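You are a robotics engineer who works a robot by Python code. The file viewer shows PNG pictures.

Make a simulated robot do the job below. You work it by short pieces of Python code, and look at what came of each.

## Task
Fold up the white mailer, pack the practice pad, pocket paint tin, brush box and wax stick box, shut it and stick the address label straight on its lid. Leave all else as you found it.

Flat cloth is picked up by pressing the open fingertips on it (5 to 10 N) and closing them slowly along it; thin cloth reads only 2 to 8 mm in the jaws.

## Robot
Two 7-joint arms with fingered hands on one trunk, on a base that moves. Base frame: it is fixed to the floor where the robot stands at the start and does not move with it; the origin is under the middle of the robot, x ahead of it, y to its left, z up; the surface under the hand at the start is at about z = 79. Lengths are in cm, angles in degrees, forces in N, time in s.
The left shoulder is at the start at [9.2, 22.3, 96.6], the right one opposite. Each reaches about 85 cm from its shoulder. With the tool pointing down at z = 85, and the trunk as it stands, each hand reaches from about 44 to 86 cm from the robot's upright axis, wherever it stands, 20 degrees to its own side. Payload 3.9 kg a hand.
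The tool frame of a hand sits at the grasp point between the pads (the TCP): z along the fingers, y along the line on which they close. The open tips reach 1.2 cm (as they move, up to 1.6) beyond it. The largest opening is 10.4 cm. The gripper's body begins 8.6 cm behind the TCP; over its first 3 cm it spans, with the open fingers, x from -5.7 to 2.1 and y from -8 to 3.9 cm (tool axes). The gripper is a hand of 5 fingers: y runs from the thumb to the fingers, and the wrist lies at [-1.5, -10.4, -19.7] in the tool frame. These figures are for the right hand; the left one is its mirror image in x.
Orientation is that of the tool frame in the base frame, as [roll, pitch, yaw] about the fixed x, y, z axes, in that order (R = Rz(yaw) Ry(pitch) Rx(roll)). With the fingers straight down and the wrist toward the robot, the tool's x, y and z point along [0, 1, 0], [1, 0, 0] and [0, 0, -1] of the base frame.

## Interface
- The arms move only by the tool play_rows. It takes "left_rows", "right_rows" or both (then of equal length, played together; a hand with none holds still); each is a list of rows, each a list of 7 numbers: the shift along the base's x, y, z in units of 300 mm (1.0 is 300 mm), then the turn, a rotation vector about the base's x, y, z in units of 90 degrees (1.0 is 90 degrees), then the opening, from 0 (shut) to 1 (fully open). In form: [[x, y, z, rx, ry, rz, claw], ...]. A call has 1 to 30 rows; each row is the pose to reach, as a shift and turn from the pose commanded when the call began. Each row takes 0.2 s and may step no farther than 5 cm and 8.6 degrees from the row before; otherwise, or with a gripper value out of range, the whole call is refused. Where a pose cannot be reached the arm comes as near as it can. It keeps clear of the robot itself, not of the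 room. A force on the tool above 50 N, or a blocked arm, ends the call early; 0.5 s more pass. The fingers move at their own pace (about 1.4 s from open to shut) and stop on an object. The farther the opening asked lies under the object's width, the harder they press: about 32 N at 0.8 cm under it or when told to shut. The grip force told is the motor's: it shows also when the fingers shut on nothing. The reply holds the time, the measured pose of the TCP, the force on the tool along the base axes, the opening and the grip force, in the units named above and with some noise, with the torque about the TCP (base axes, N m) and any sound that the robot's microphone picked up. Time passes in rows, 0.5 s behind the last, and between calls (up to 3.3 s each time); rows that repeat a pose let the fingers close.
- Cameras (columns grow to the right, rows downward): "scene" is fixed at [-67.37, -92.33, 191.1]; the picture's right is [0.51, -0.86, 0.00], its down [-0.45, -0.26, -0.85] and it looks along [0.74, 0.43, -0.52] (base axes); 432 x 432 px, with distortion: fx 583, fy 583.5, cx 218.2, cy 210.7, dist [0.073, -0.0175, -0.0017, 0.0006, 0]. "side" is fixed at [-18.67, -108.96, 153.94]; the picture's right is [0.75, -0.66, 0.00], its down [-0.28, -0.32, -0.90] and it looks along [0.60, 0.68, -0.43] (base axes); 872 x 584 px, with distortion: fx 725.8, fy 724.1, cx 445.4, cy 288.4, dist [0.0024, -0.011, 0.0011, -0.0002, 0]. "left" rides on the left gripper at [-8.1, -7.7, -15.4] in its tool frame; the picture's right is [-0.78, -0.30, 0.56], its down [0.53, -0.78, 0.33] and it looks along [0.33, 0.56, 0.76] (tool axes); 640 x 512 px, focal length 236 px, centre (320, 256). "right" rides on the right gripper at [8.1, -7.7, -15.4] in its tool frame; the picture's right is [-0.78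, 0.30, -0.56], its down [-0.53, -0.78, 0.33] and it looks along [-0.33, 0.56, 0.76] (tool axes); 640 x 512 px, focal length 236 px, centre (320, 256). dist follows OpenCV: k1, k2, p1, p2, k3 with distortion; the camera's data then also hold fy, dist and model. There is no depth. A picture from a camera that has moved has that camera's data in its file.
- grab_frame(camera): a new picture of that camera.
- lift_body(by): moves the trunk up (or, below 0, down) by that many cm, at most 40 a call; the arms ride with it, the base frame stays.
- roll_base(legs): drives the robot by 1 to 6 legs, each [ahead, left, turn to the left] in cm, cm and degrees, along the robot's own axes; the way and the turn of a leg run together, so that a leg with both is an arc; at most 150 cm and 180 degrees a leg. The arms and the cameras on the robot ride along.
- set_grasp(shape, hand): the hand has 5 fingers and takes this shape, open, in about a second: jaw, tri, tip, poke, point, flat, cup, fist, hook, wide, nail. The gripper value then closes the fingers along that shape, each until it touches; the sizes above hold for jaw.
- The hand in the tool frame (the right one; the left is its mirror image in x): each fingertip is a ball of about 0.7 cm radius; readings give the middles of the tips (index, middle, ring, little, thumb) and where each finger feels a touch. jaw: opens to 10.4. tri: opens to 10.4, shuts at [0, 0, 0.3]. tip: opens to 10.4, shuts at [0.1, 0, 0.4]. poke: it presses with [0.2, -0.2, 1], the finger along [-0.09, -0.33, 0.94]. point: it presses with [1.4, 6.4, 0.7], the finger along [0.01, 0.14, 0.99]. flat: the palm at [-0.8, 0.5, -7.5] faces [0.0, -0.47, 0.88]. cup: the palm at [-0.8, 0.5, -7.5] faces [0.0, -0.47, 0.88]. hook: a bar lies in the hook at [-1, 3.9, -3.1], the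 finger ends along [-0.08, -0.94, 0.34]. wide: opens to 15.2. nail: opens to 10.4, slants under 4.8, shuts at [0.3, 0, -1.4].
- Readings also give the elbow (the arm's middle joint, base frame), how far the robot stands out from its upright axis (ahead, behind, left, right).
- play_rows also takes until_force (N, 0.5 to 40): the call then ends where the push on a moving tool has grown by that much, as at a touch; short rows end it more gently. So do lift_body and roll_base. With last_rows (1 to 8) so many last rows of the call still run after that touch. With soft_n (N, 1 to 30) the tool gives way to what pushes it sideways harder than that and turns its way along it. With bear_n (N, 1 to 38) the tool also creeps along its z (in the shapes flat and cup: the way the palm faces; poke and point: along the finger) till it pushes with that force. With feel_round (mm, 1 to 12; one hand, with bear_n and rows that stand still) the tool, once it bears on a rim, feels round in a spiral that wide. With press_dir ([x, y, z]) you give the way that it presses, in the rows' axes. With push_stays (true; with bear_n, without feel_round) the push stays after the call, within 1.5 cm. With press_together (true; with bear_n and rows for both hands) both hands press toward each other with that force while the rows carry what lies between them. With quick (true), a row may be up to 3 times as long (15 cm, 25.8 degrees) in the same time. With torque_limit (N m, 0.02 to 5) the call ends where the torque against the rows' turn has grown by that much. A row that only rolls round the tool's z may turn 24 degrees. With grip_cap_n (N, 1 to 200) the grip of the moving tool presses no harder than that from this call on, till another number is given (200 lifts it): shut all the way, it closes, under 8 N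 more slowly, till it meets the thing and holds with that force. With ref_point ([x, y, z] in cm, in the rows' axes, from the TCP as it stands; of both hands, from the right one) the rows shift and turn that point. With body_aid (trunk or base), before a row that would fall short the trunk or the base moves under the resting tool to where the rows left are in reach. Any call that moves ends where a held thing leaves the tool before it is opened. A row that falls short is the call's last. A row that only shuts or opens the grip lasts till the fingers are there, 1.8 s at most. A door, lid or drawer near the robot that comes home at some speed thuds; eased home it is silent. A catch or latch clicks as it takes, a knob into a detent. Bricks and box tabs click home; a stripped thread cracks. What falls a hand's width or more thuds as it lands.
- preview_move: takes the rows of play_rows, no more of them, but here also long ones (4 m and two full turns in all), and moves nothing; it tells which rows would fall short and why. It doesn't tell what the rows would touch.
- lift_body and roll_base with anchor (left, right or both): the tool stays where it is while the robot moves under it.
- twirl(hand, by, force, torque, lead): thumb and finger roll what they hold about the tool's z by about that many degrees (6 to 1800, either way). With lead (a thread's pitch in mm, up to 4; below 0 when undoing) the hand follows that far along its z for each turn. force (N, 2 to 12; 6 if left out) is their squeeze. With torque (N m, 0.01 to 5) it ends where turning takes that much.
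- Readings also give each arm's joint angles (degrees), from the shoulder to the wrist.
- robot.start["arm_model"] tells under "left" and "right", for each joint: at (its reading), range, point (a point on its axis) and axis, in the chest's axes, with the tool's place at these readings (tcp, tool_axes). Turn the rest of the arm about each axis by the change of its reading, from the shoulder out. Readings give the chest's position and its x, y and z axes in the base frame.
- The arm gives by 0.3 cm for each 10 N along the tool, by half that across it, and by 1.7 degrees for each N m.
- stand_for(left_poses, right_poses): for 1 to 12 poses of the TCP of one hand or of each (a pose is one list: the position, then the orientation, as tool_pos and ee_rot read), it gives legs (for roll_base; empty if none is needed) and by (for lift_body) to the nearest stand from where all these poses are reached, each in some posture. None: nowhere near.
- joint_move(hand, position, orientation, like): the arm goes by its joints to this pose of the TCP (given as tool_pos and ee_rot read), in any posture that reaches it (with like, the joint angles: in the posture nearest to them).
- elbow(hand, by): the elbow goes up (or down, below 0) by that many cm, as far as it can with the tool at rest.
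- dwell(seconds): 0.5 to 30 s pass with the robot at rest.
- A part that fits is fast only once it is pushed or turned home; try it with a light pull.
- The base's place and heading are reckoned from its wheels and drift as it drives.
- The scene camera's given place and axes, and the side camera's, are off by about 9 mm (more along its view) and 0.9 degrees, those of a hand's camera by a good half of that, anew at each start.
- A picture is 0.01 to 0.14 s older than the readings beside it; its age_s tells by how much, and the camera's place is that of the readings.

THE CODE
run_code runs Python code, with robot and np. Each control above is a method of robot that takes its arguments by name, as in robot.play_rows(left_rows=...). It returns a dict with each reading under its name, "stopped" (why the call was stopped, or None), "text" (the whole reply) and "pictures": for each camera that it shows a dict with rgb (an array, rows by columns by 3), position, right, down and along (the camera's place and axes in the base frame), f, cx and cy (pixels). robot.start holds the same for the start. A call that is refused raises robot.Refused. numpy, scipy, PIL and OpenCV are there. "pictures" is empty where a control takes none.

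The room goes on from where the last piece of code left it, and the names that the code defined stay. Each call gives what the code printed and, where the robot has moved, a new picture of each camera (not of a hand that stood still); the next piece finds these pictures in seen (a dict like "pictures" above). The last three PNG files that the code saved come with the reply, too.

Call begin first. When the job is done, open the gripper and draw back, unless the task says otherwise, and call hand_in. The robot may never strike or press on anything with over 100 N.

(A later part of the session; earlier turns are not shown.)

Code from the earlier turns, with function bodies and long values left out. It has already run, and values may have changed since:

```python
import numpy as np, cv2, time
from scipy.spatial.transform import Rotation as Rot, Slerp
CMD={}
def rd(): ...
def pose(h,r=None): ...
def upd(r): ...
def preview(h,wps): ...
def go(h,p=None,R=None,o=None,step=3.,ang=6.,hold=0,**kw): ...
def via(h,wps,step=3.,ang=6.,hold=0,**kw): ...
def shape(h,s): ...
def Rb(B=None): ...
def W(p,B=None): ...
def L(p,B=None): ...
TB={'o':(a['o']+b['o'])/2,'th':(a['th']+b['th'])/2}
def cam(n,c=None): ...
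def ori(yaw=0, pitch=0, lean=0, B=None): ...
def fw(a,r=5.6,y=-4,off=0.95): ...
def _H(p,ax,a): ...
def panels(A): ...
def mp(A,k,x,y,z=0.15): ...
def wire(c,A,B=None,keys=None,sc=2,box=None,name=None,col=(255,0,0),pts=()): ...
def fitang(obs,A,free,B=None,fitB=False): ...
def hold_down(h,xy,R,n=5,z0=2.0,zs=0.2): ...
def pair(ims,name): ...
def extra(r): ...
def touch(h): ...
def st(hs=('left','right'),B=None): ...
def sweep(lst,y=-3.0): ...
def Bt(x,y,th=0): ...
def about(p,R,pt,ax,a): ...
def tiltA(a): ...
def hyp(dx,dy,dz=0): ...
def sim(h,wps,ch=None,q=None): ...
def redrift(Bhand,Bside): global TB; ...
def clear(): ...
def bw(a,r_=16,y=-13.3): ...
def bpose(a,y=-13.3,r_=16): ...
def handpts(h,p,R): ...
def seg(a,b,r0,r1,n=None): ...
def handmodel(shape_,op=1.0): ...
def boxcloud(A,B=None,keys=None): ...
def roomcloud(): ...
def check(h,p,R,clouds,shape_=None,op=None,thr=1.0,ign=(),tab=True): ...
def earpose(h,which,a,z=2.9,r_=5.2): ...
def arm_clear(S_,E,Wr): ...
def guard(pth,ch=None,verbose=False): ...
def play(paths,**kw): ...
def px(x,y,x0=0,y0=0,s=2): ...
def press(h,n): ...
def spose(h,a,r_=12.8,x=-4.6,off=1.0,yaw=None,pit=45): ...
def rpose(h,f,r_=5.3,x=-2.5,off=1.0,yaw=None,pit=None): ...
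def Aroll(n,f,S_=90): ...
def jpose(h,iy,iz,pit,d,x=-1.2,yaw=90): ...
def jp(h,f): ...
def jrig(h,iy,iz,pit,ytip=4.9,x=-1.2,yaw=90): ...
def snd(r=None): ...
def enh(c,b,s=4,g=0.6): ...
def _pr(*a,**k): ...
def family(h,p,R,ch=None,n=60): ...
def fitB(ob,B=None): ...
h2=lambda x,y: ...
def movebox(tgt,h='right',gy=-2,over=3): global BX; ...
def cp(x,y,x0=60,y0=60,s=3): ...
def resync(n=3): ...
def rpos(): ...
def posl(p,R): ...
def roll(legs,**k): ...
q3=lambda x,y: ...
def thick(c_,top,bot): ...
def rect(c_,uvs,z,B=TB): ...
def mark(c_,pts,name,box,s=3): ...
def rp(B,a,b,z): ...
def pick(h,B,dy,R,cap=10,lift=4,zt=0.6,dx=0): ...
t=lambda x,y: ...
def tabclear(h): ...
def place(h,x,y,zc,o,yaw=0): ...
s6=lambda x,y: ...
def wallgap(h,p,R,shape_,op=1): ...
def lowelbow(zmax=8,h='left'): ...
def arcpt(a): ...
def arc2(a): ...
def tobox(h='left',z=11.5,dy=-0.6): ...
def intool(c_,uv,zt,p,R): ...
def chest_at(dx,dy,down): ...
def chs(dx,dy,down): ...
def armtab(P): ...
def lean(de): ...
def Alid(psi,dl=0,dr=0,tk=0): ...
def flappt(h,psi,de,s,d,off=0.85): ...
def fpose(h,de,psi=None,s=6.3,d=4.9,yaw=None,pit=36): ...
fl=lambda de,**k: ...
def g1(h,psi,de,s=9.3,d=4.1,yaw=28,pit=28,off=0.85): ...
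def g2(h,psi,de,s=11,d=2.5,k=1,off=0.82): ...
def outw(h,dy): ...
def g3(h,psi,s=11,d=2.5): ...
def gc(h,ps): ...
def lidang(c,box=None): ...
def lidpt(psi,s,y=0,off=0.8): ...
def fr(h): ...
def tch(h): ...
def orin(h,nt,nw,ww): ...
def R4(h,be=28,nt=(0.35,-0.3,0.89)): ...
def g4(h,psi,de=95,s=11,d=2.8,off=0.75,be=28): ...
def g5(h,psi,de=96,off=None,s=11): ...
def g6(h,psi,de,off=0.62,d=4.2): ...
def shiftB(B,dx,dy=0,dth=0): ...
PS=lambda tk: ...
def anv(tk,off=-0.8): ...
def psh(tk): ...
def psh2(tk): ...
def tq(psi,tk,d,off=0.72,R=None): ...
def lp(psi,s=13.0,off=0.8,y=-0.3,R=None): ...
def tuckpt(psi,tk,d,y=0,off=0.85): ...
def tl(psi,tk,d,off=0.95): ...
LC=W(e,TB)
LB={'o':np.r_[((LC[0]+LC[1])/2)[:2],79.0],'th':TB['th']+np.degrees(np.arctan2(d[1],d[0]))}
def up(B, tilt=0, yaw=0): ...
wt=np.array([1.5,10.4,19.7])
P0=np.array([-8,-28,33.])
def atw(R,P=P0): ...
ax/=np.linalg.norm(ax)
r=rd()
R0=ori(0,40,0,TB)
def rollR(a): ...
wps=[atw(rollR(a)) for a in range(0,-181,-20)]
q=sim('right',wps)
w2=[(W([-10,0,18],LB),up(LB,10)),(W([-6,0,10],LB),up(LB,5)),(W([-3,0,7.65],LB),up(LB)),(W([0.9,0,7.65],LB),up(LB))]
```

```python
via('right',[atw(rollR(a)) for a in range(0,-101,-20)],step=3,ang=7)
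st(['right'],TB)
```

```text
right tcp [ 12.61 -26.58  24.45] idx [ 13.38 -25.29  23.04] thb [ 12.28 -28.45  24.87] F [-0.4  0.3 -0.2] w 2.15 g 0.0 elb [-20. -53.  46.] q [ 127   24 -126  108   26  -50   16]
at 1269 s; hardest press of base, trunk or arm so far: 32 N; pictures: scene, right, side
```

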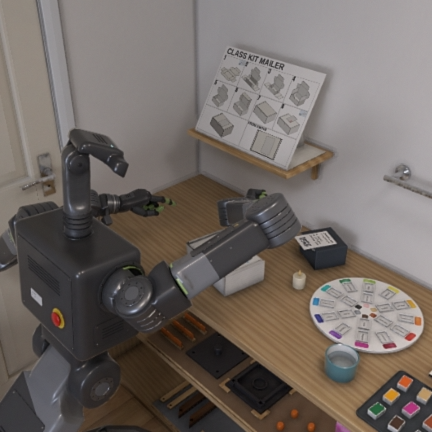

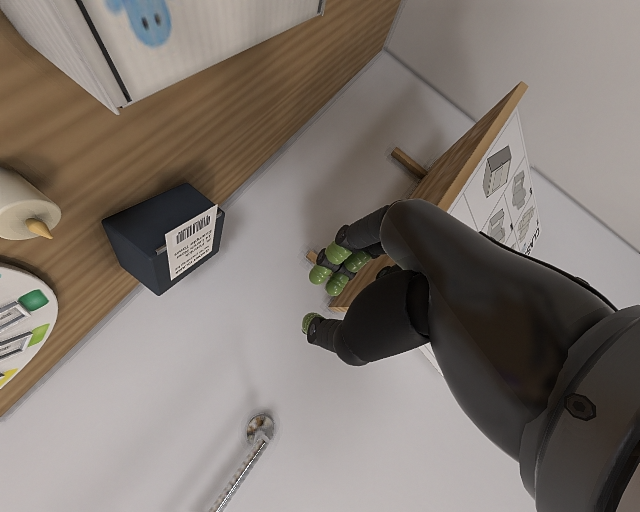

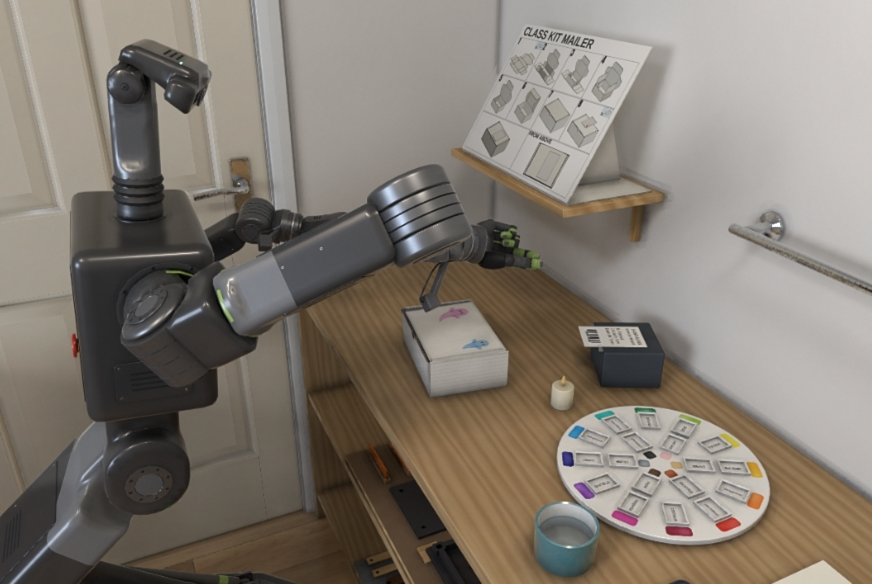

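```python
r=robot.elbow(hand='right',by=-14);upd(r);st(['right'],TB)
wps=[atw(rollR(a)) for a in range(-120,-181,-20)]
w2=[(W([-10,0,18],LB),up(LB,10)),(W([-4,0,13],LB),up(LB,10)),(W([-1.8,0,7.65],LB),up(LB,5)),(W([0.9,0,7.65],LB),up(LB))]
sim('right',wps+w2)
preview('right',wps+w2)
```

```text
right tcp [ 12.7  -26.54  24.46] idx [ 13.47 -25.26  23.05] thb [ 12.36 -28.41  24.88] F [-1.3 -0.8  0.2] w 2.15 g 0.1 elb [-18. -56.  33.] q [ 98  32 -91 108  24 -62 -15] 
  right [104.  32. -98. 107.  29. -59. -32.] err 0.01 elb [-18. -56.  36.] wr [ -8. -28.  33.]
  right [ 109.   31. -105.  107.   34.  -58.  -48.] err 0.01 elb [-19. -56.  38.] wr [ -8. -28.  33.]
  right [ 115.   29. -112.  107.   38.  -57.  -65.] err 0.01 elb [-19. -55.  41.] wr [ -8. -28.  33.]
  right [ 120.   27. -118.  107.   41.  -56.  -81.] err 0.01 elb [-19. -54.  43.] wr [ -8. -28.  33.]
  right [ 111.    0. -115.   71.   69.  -78.  -78.] err 0.01 elb [-15. -39.  40.] wr [ -1. -14.  32.]
  right [ 103.   -2. -117.   57.   67.  -69.  -85.] err 0.0 elb [-14. -38.  35.] wr [  5. -16.  27.]
  right [  96.   -5. -122.   49.   60.  -63.  -82.] err 0.0 elb [-14. -36.  31.] wr [  6. -17.  20.]
  right [  93.   -7. -125.   41.   56.  -60.  -82.] err 0.02 elb [-14. -35.  29.] wr [  7. -17.  18.]
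every row is in reach
right fingertips at the last pose, as now bent (base frame): [[79.2, -39.8, 84.8], [80.4, -38.5, 84.9], [77.2, -33.3, 87.4], [77.4, -32.0, 87.5], [79.7, -39.1, 88.5]]
at 1270 s; hardest press of base, trunk or arm so far: 32 N; pictures: scene, side
```

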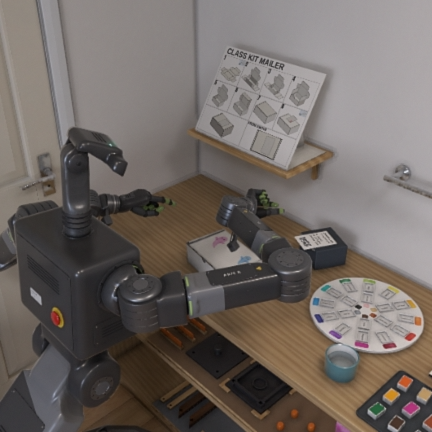

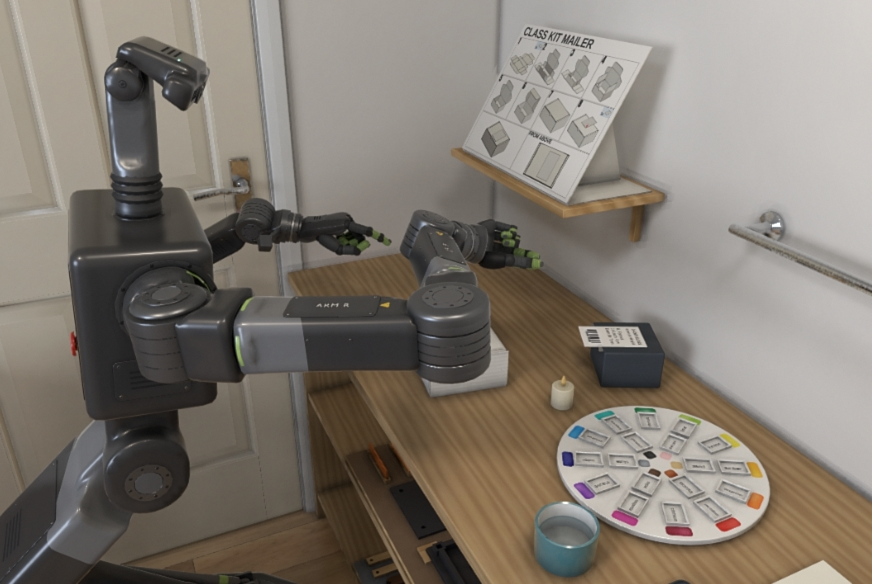

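```python
via('right',wps+[(W([-10,0,20],LB),up(LB,8)),(W([-5,0,14],LB),up(LB,8))],step=3,ang=7,hold=2)
st(['right'],LB)
c=cam('right');c_h1=c;p_h1=pose('right')
mark(c,[LC],'a.png',(160,160,480,416),4)
```

```text
right tcp [-4.97  0.05 13.96] idx [-4.73 -0.83 12.12] thb [-4.43  0.12 15.7 ] F [ 0.4  0.2 -0.1] w 2.15 g 0.1 elb [-14. -39.  36.] q [ 105   -1 -117   62   64  -72  -81]
at 1275 s; hardest press of base, trunk or arm so far: 32 N; pictures: scene, right, side, a.png
```

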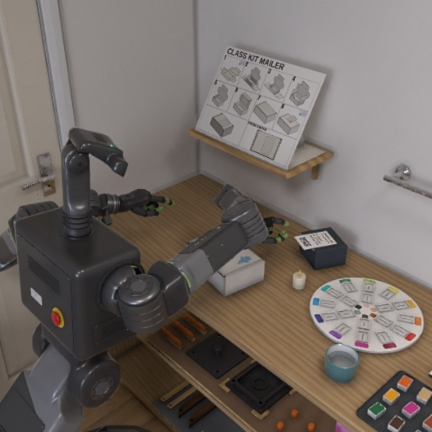

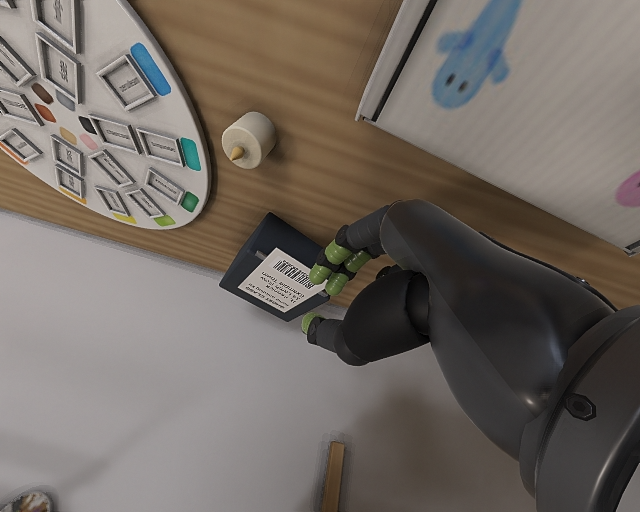

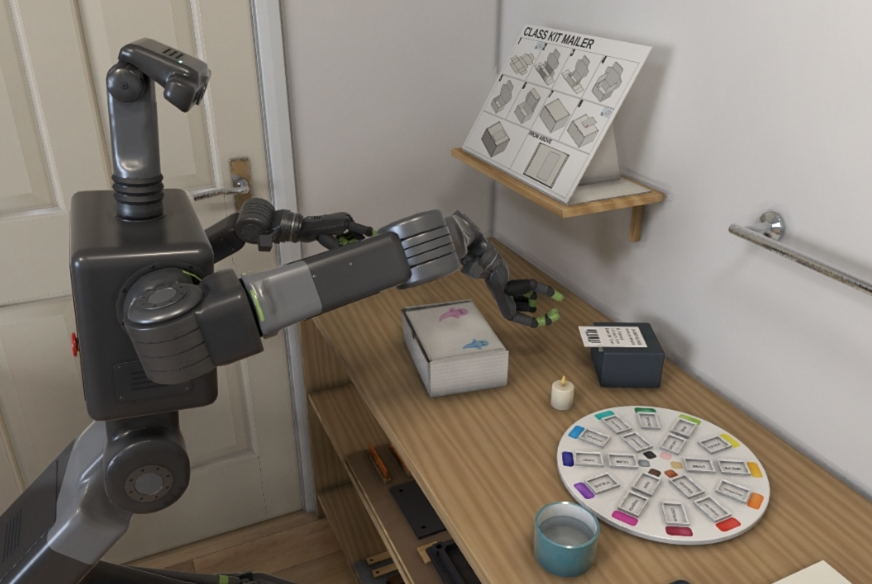

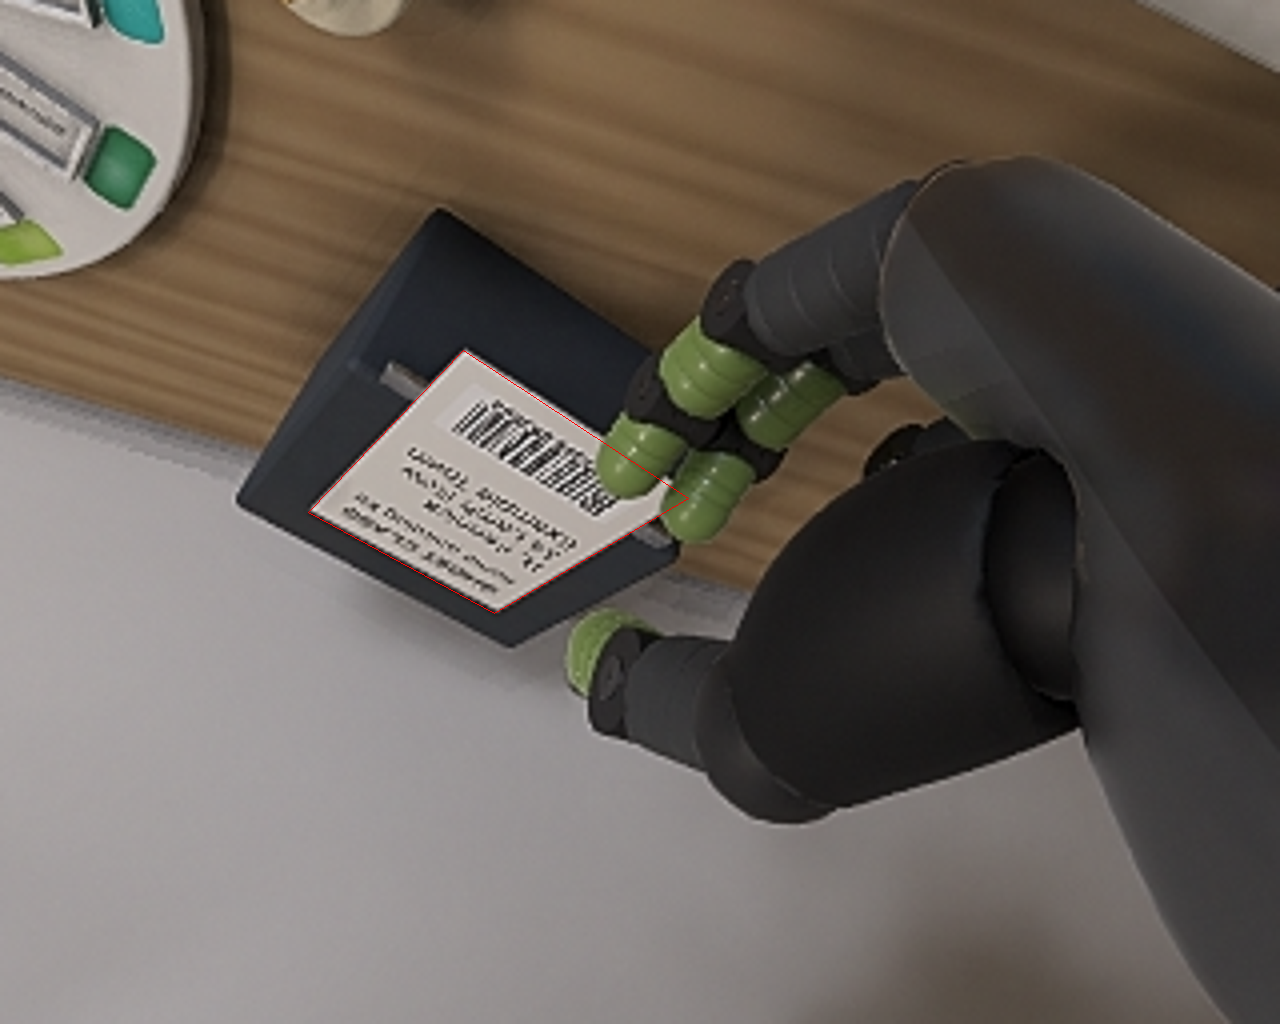

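```python
r=via('right',[(W([-2.2,0,11],LB),up(LB,8)),(W([-1.9,0,7.75],LB),up(LB,6))],step=1.0,ang=4,hold=2,until_force=3)
st(['right'],LB)
c=cam('right');c_h2=c;p_h2=pose('right')
mark(c,[LC],'a.png',(160,160,480,416),4)
cs=cam('side');mark(cs,[LC],'b.png',(440,250,700,420),5)
```

```text
right tcp [-1.99  0.06  7.64] idx [-1.68 -0.82  5.81] thb [-1.5   0.13  9.4 ] F [ 0.6 -0.3  0.3] w 2.15 g 0.1 elb [-14. -38.  29.] q [  93   -2 -111   51   51  -68  -85]
at 1278 s; hardest press of base, trunk or arm so far: 32 N; pictures: scene, right, side, a.png, b.png
```

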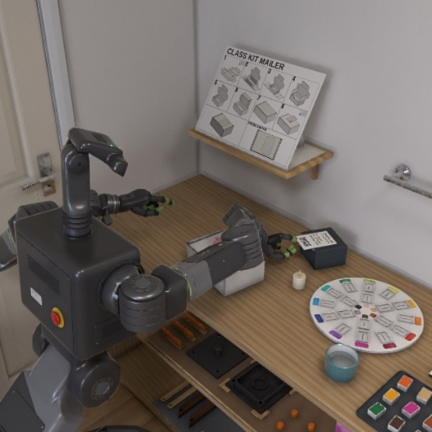

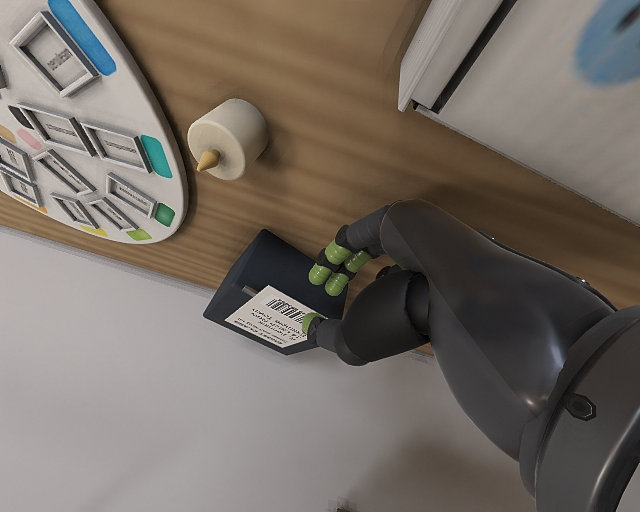

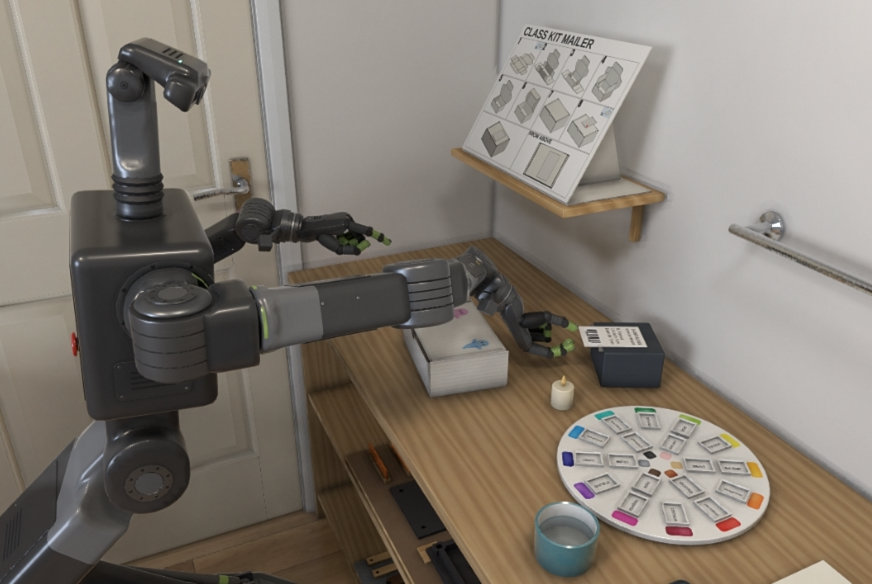

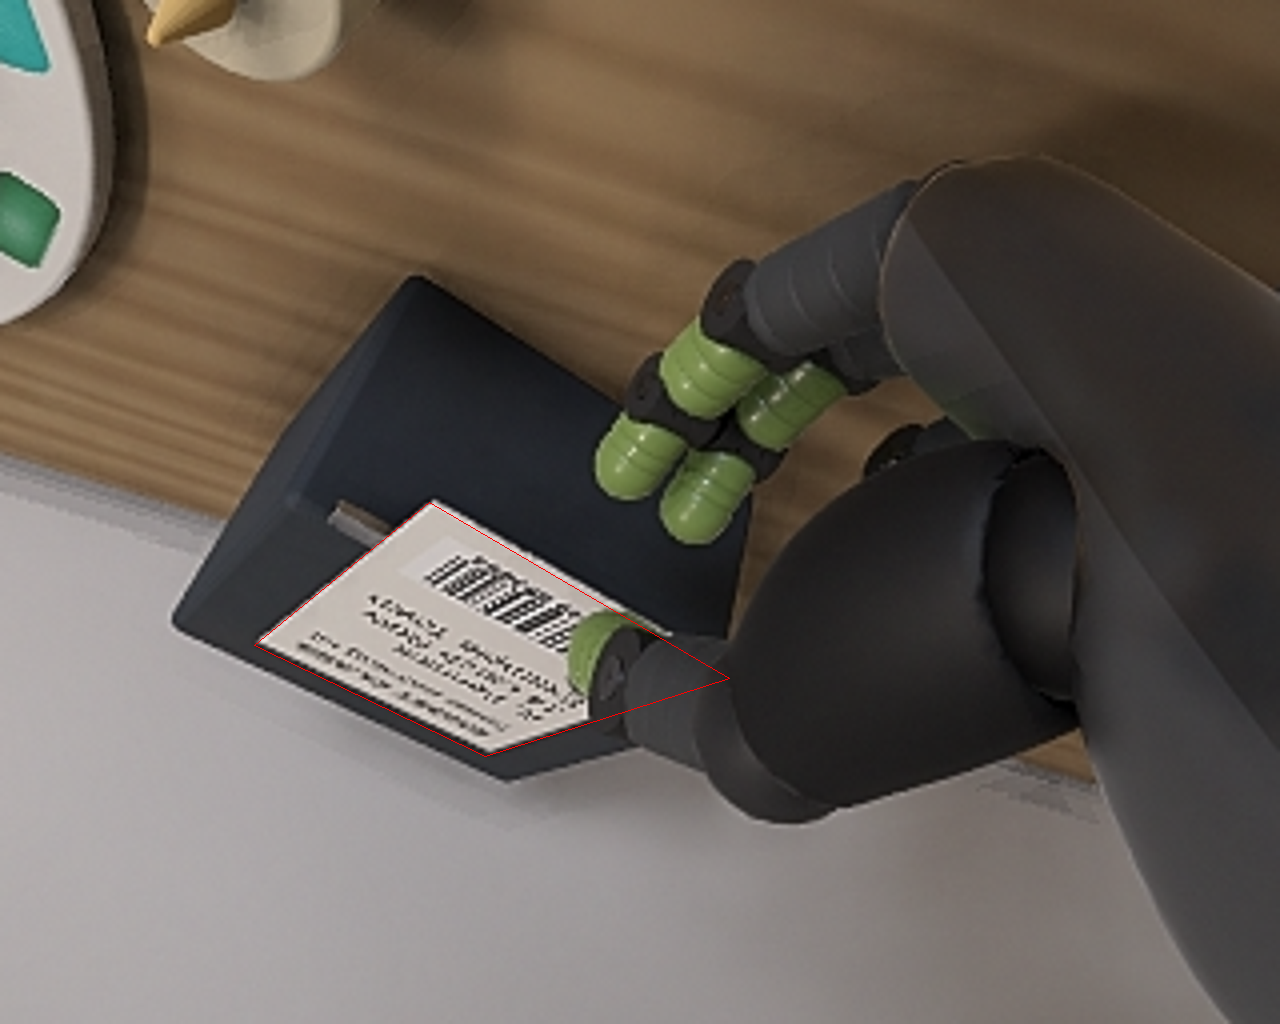

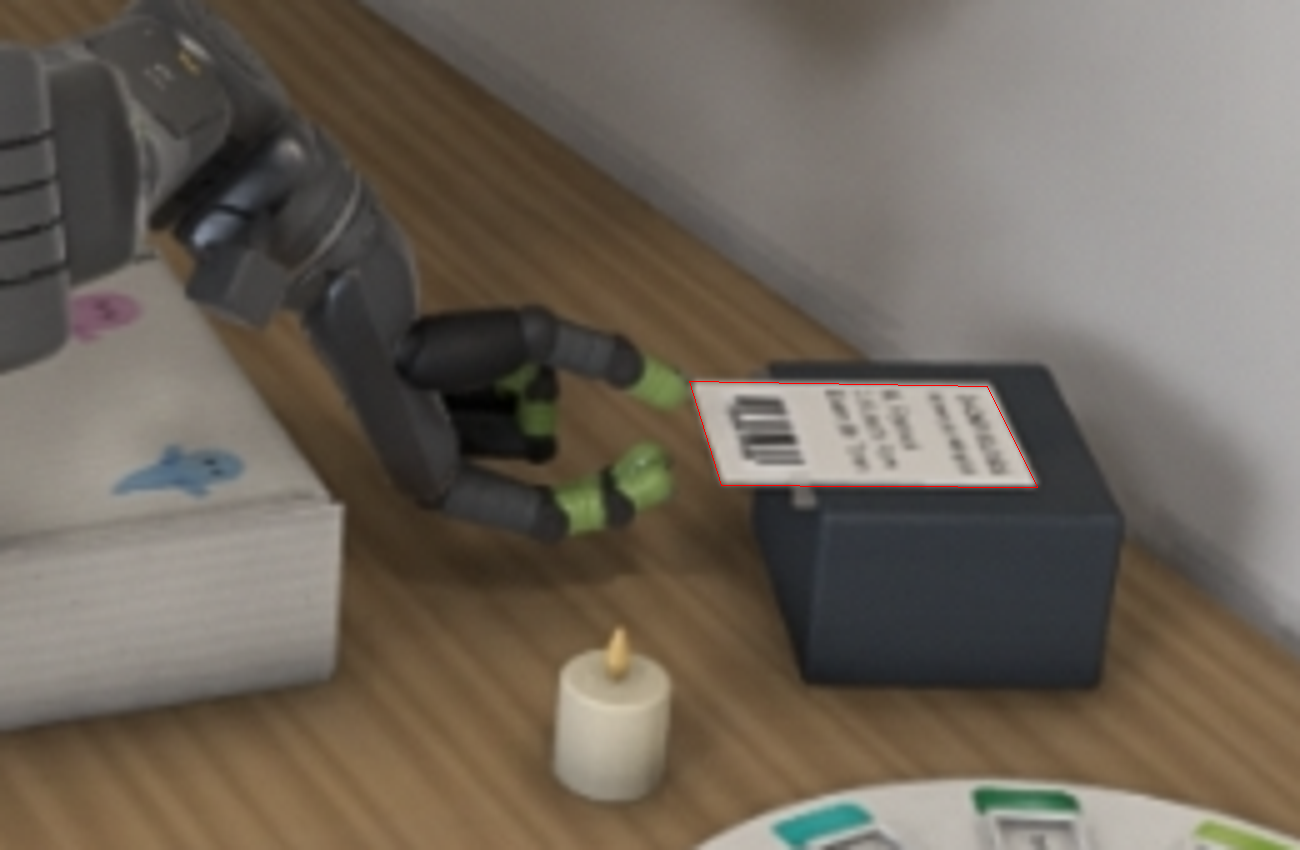

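```python
r=via('right',[(W([-0.5,0.05,7.7],LB),up(LB,3)),(W([0.9,0.05,7.7],LB),up(LB,0))],step=0.5,ang=2,hold=2,until_force=2.5)
st(['right'],LB)
c=cam('right');c_h3=c;p_h3=pose('right')
mark(c,[LC],'a.png',(200,220,400,380),6)
cs=cam('side');mark(cs,[LC],'b.png',(500,280,680,400),7)
```

```text
right tcp [0.98 0.22 7.62] idx [ 1.47 -0.66  5.83] thb [1.29 0.29 9.42] F [-0.2  0.  -0.3] w 2.15 g 0.0 elb [-14. -37.  26.] q [  86   -3 -103   43   37  -67  -88]
at 1280 s; hardest press of base, trunk or arm so far: 32 N; pictures: scene, right, side, a.png, b.png
```

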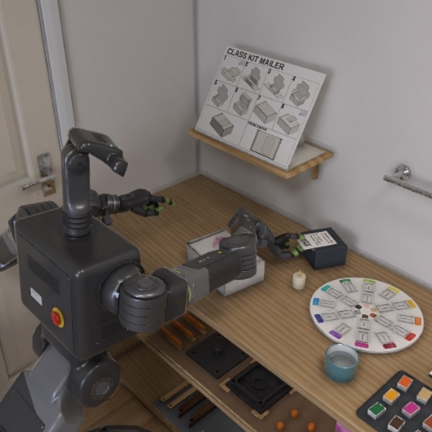

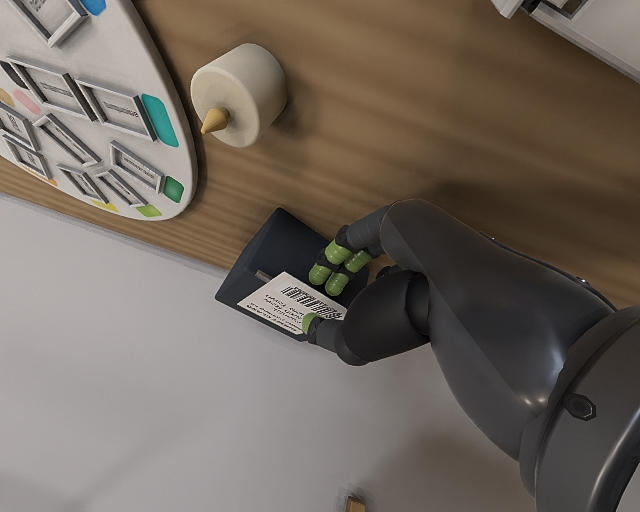

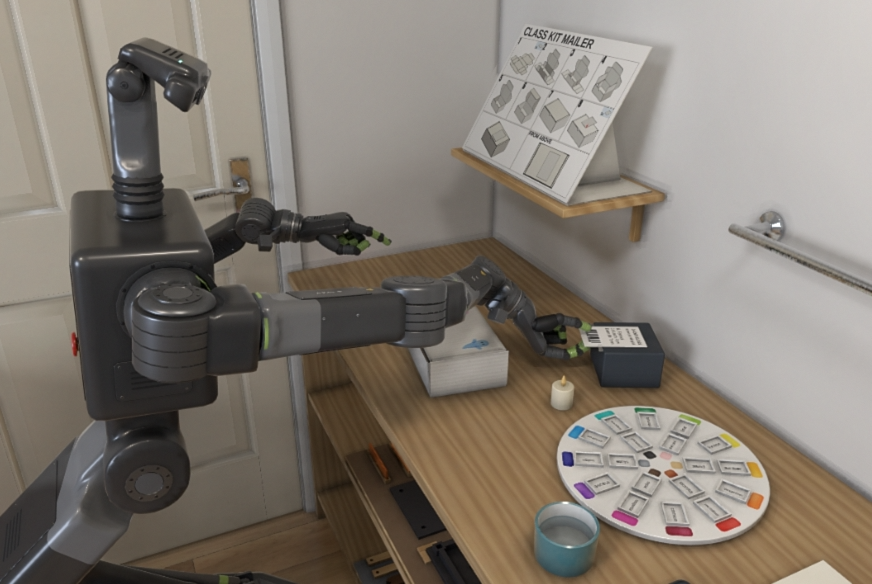

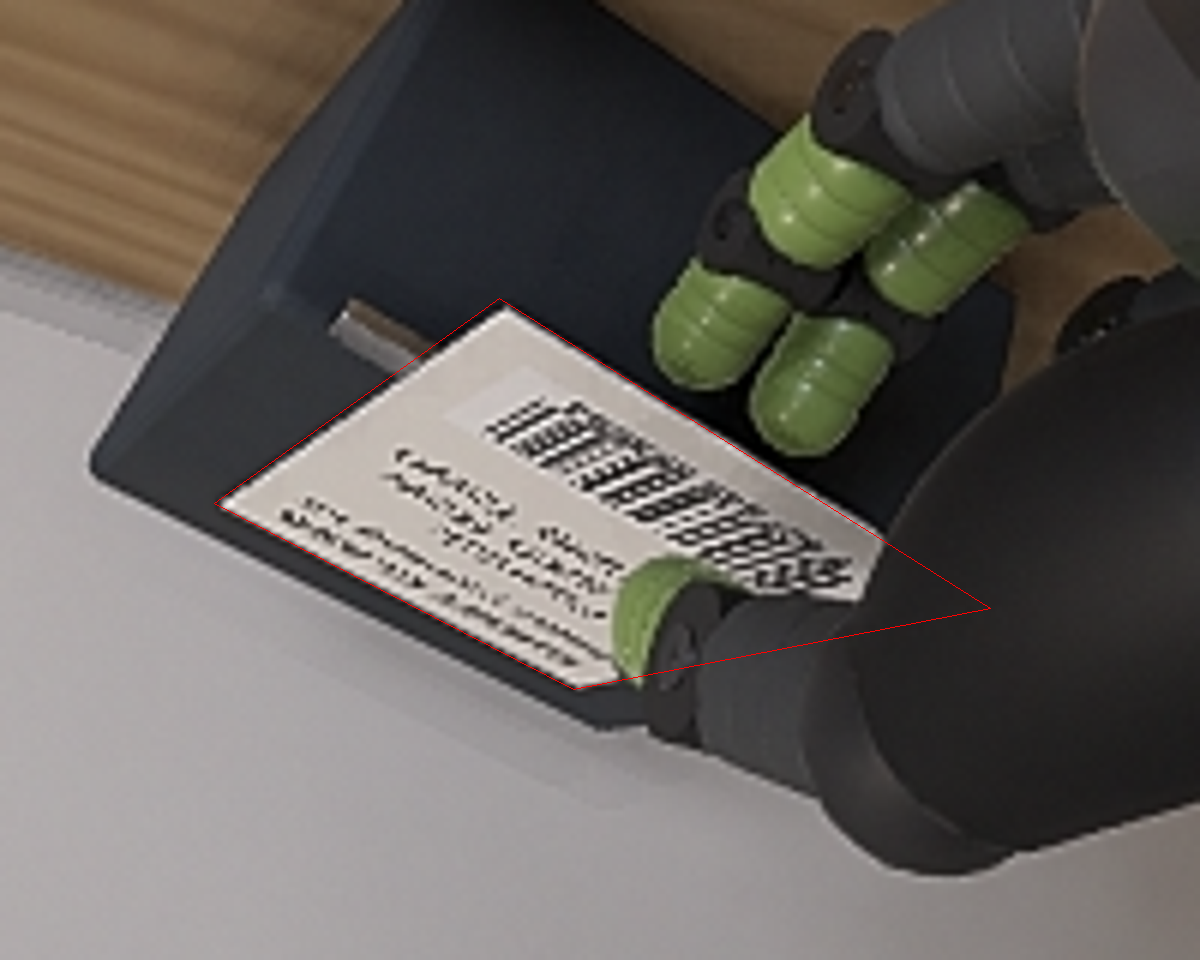

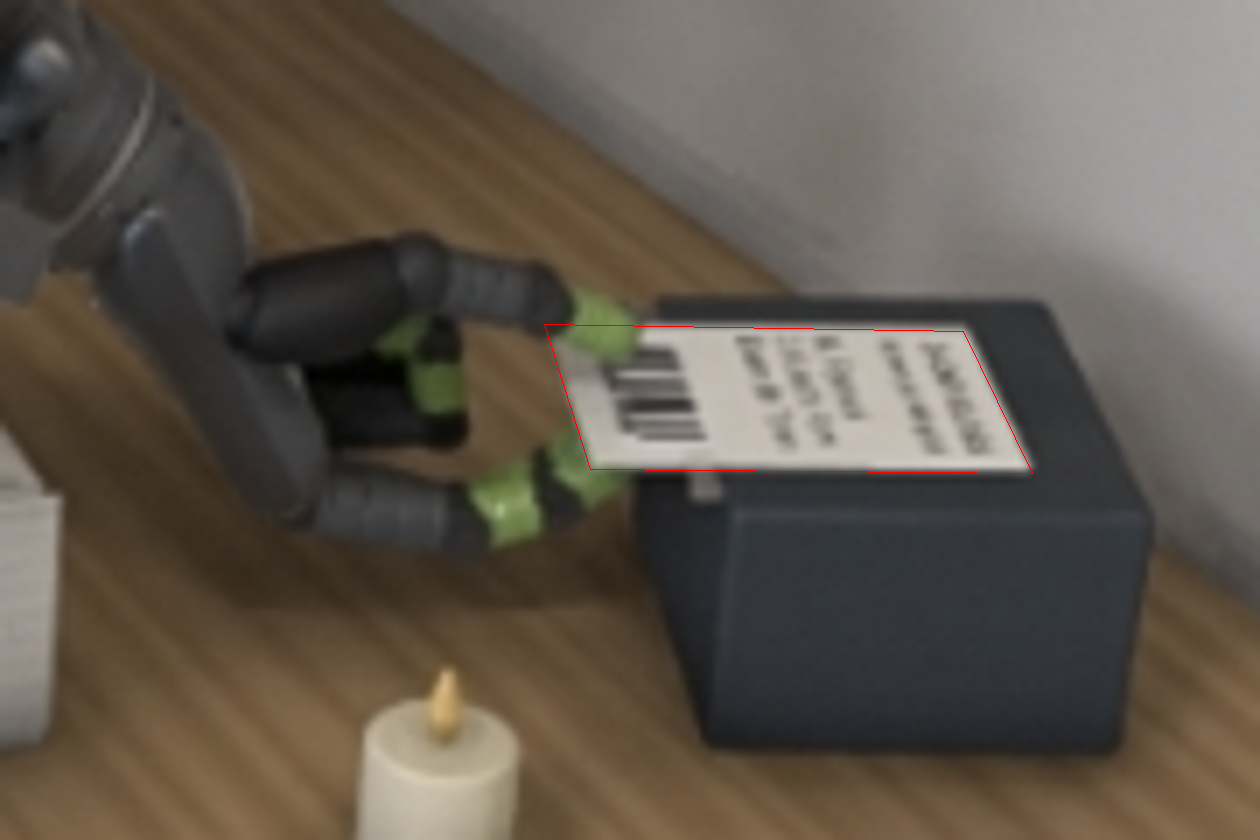

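```python
go('right',W([0.9,0.05,7.78],LB),up(LB,0),o=0.1,hold=4)
st(['right'],LB);print(rd()['right_fingertips'])
r=go('right',o=0.0,hold=8,grip_cap_n=12)
st(['right'],LB);print(rd()['right_fingertips']);print(r['text'][-900:])
c=cam('right');c_h4=c;p_h4=pose('right')
mark(c,[LC],'a.png',(200,220,400,380),6)
cs=cam('side');mark(cs,[LC],'b.png',(500,280,680,400),7)
```

```text
right tcp [0.89 0.12 7.69] idx [ 1.29 -0.76  6.34] thb [1.17 0.18 8.95] F [ 0.1  0.  -0.1] w 1.24 g 0.0 elb [-14. -37.  26.] q [  86   -3 -100   43   35  -68  -89] 
[[0.88, 1.35, 0.4], [-0.99, 1.26, 0.29], [-2.47, -0.64, -5.49], [-3.54, -0.84, -6.27], [-0.06, -1.26, 0.27]]
right tcp [0.88 0.12 7.69] idx [ 1.27 -0.85  7.64] thb [1.17 0.12 8.45] F [-0.1  0.1  0.2] w 0.02 g 12.0 elb [-14. -37.  26.] q [  86   -3 -100   43   35  -68  -89] touch: [[0.77, -0.31, 0.28], [-0.96, -0.13, 0.43], -, -, [-0.05, -0.29, 0.45]]
[[0.97, 0.05, 0.39], [-0.95, 0.42, 0.42], [-2.48, -0.51, -6.52], [-3.74, -0.65, -6.94], [0.0, -0.76, 0.29]]
9.53, -38.74, 86.69]
right_ee_rot: [-90.2, 0.0, -133.0]
right_force: [-0.2, 0.3, 0.6]
right_mean force: [-0.03, 0.15, 0.18]
right_torque: [-0.01, 0.0, 0.0]
right_width: 0.02
right_gripper_force: 12.0
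right_shape: tri
right_fingertips: [[0.97, 0.05, 0.39], [-0.95, 0.42, 0.42], [-2.48, -0.51, -6.52], [-3.74, -0.65, -6.94], [0.0, -0.76, 0.29]]
right_touch: [[0.77, -0.31, 0.28], [-0.96, -0.13, 0.43], -, -, [-0.05, -0.29, 0.45]]
right_joint angles: [85.9, -2.8, -100.5, 43.2, 35.3, -67.7, -88.9]
right_elbow: [39.62, -36.94, 104.72]
right joints allow a turn about the tool's z of: [150.0, -20.0]
trunk travel left (down, up): [-22.6, 16.5]
robot x, y, heading: [10.55, -8.51, -17.4]
stands out: [76.6, 40.5, 55.1, 27.8]
chest position: [10.91, -8.4, 110.95]
chest axes: [[0.9493, -0.2976, -0.1014], [0.299, 0.9543, -0.0017], [0.0973, -0.0287, 0.9948]]
hardest press of base, trunk or arm so far: 32 N
at 1284 s; hardest press of base, trunk or arm so far: 32 N; pictures: scene, right, side, a.png, b.png
```

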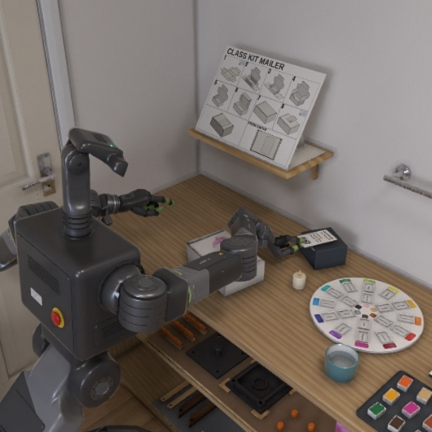

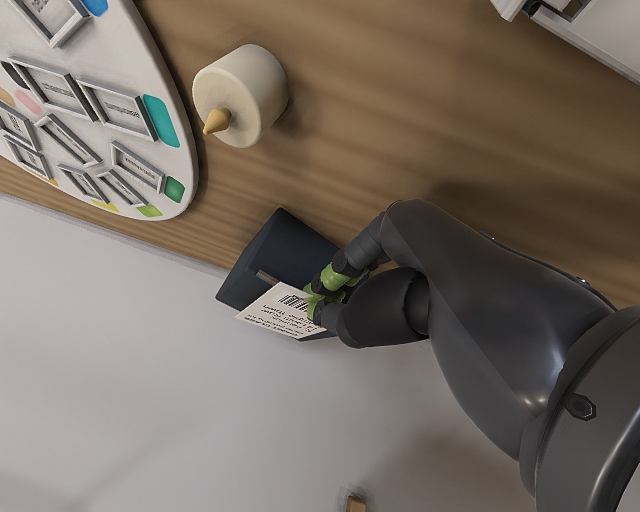

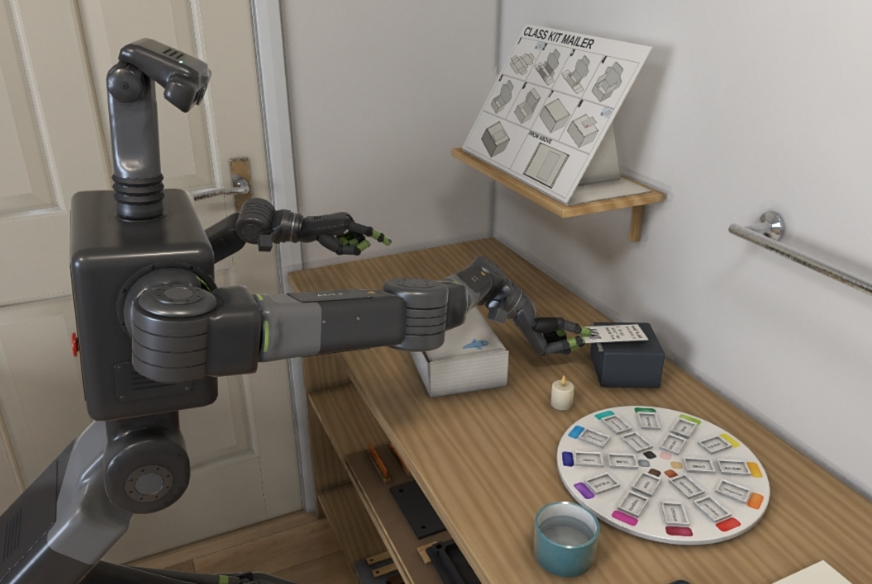

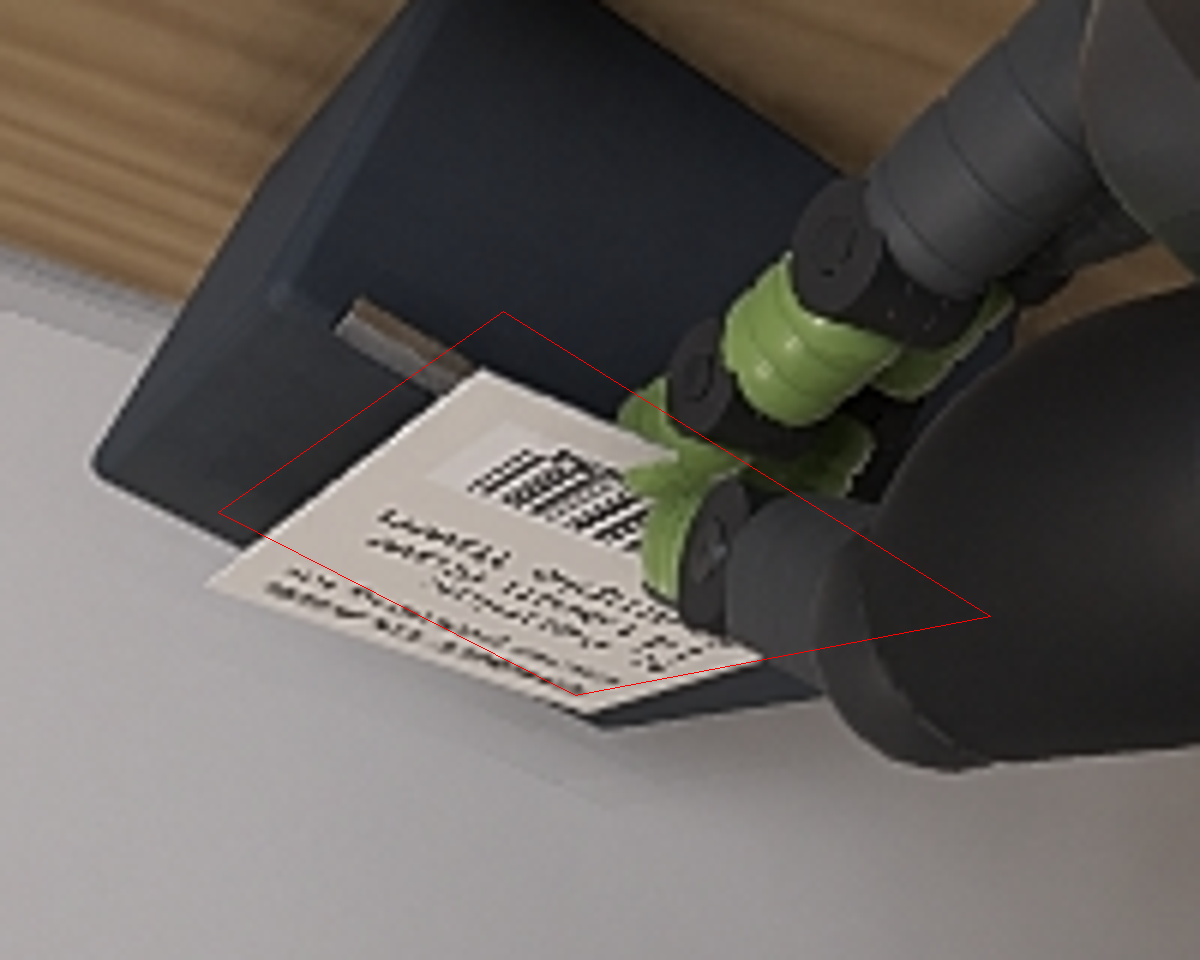

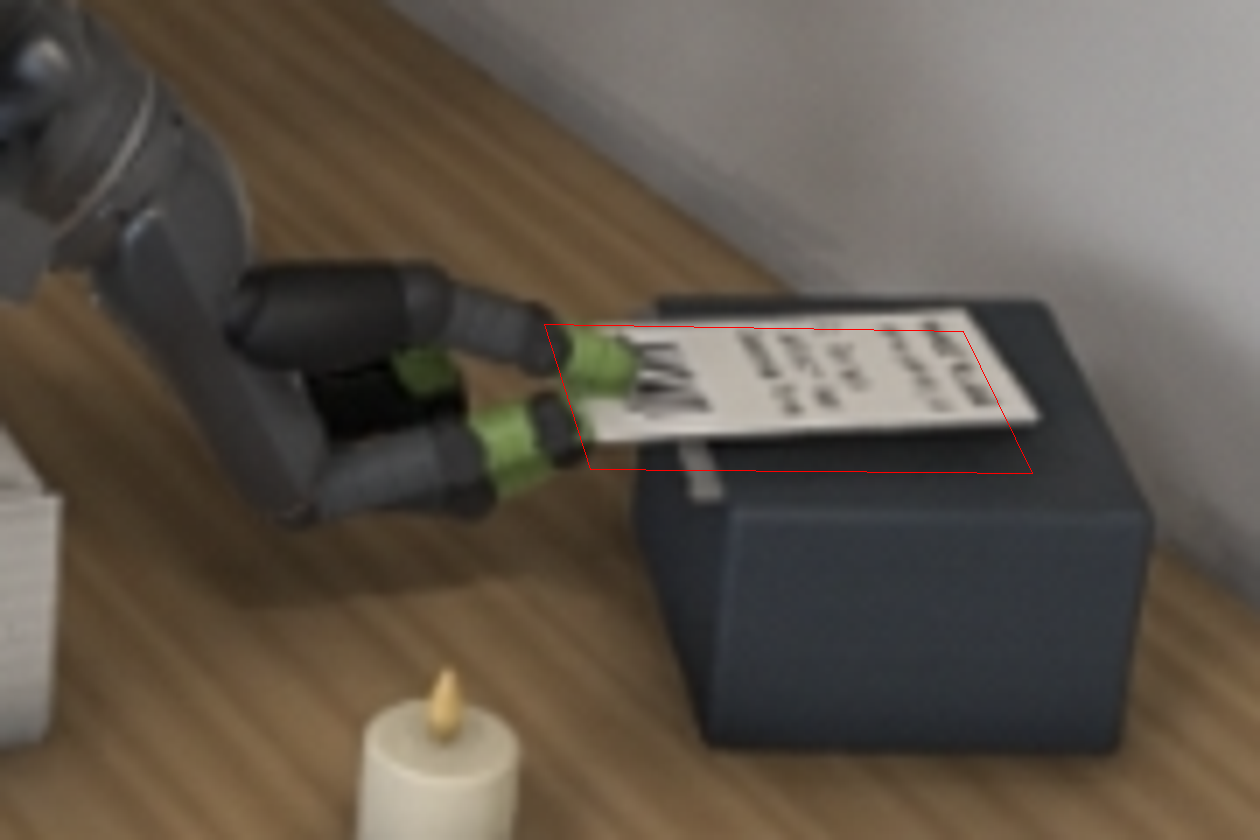

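```python
r=go('right',o=0.0,hold=8,grip_cap_n=5)
st(['right'],LB);print(rd()['right_fingertips'])
r=robot.dwell(seconds=3);upd(r)
st(['right'],LB);print(rd()['right_fingertips'])
c=cam('right');c_h4=c;p_h4=pose('right')
mark(c,[LC],'a.png',(200,220,400,380),6)
cs=cam('side');mark(cs,[LC],'b.png',(500,280,680,400),7)
```

```text
right tcp [0.89 0.12 7.68] idx [ 1.37 -0.8   7.36] thb [1.2  0.09 8.35] F [-0.1  0.2  0.1] w 0.02 g 5.1 elb [-14. -37.  26.] q [  86   -3 -100   43   35  -68  -89] touch: [[0.85, -0.17, 0.37], [-0.79, -0.02, 0.38], -, -, [-0.03, -0.21, 0.32]]
[[0.92, 0.32, 0.48], [-0.83, 0.4, 0.43], [-2.48, -0.51, -6.52], [-3.74, -0.65, -6.94], [0.03, -0.67, 0.3]]
right tcp [0.89 0.12 7.68] idx [ 1.37 -0.8   7.36] thb [1.2  0.09 8.35] F [0.1 0.1 0.1] w 0.02 g 4.8 elb [-14. -37.  26.] q [  86   -3 -100   43   35  -68  -89] touch: [[0.94, -0.29, 0.4], [-0.76, -0.11, 0.39], -, -, [0.09, -0.15, 0.43]]
[[0.92, 0.32, 0.48], [-0.83, 0.4, 0.43], [-2.48, -0.51, -6.52], [-3.74, -0.65, -6.94], [0.03, -0.67, 0.3]]
at 1289 s; hardest press of base, trunk or arm so far: 32 N; pictures: scene, right, side, a.png, b.png
```

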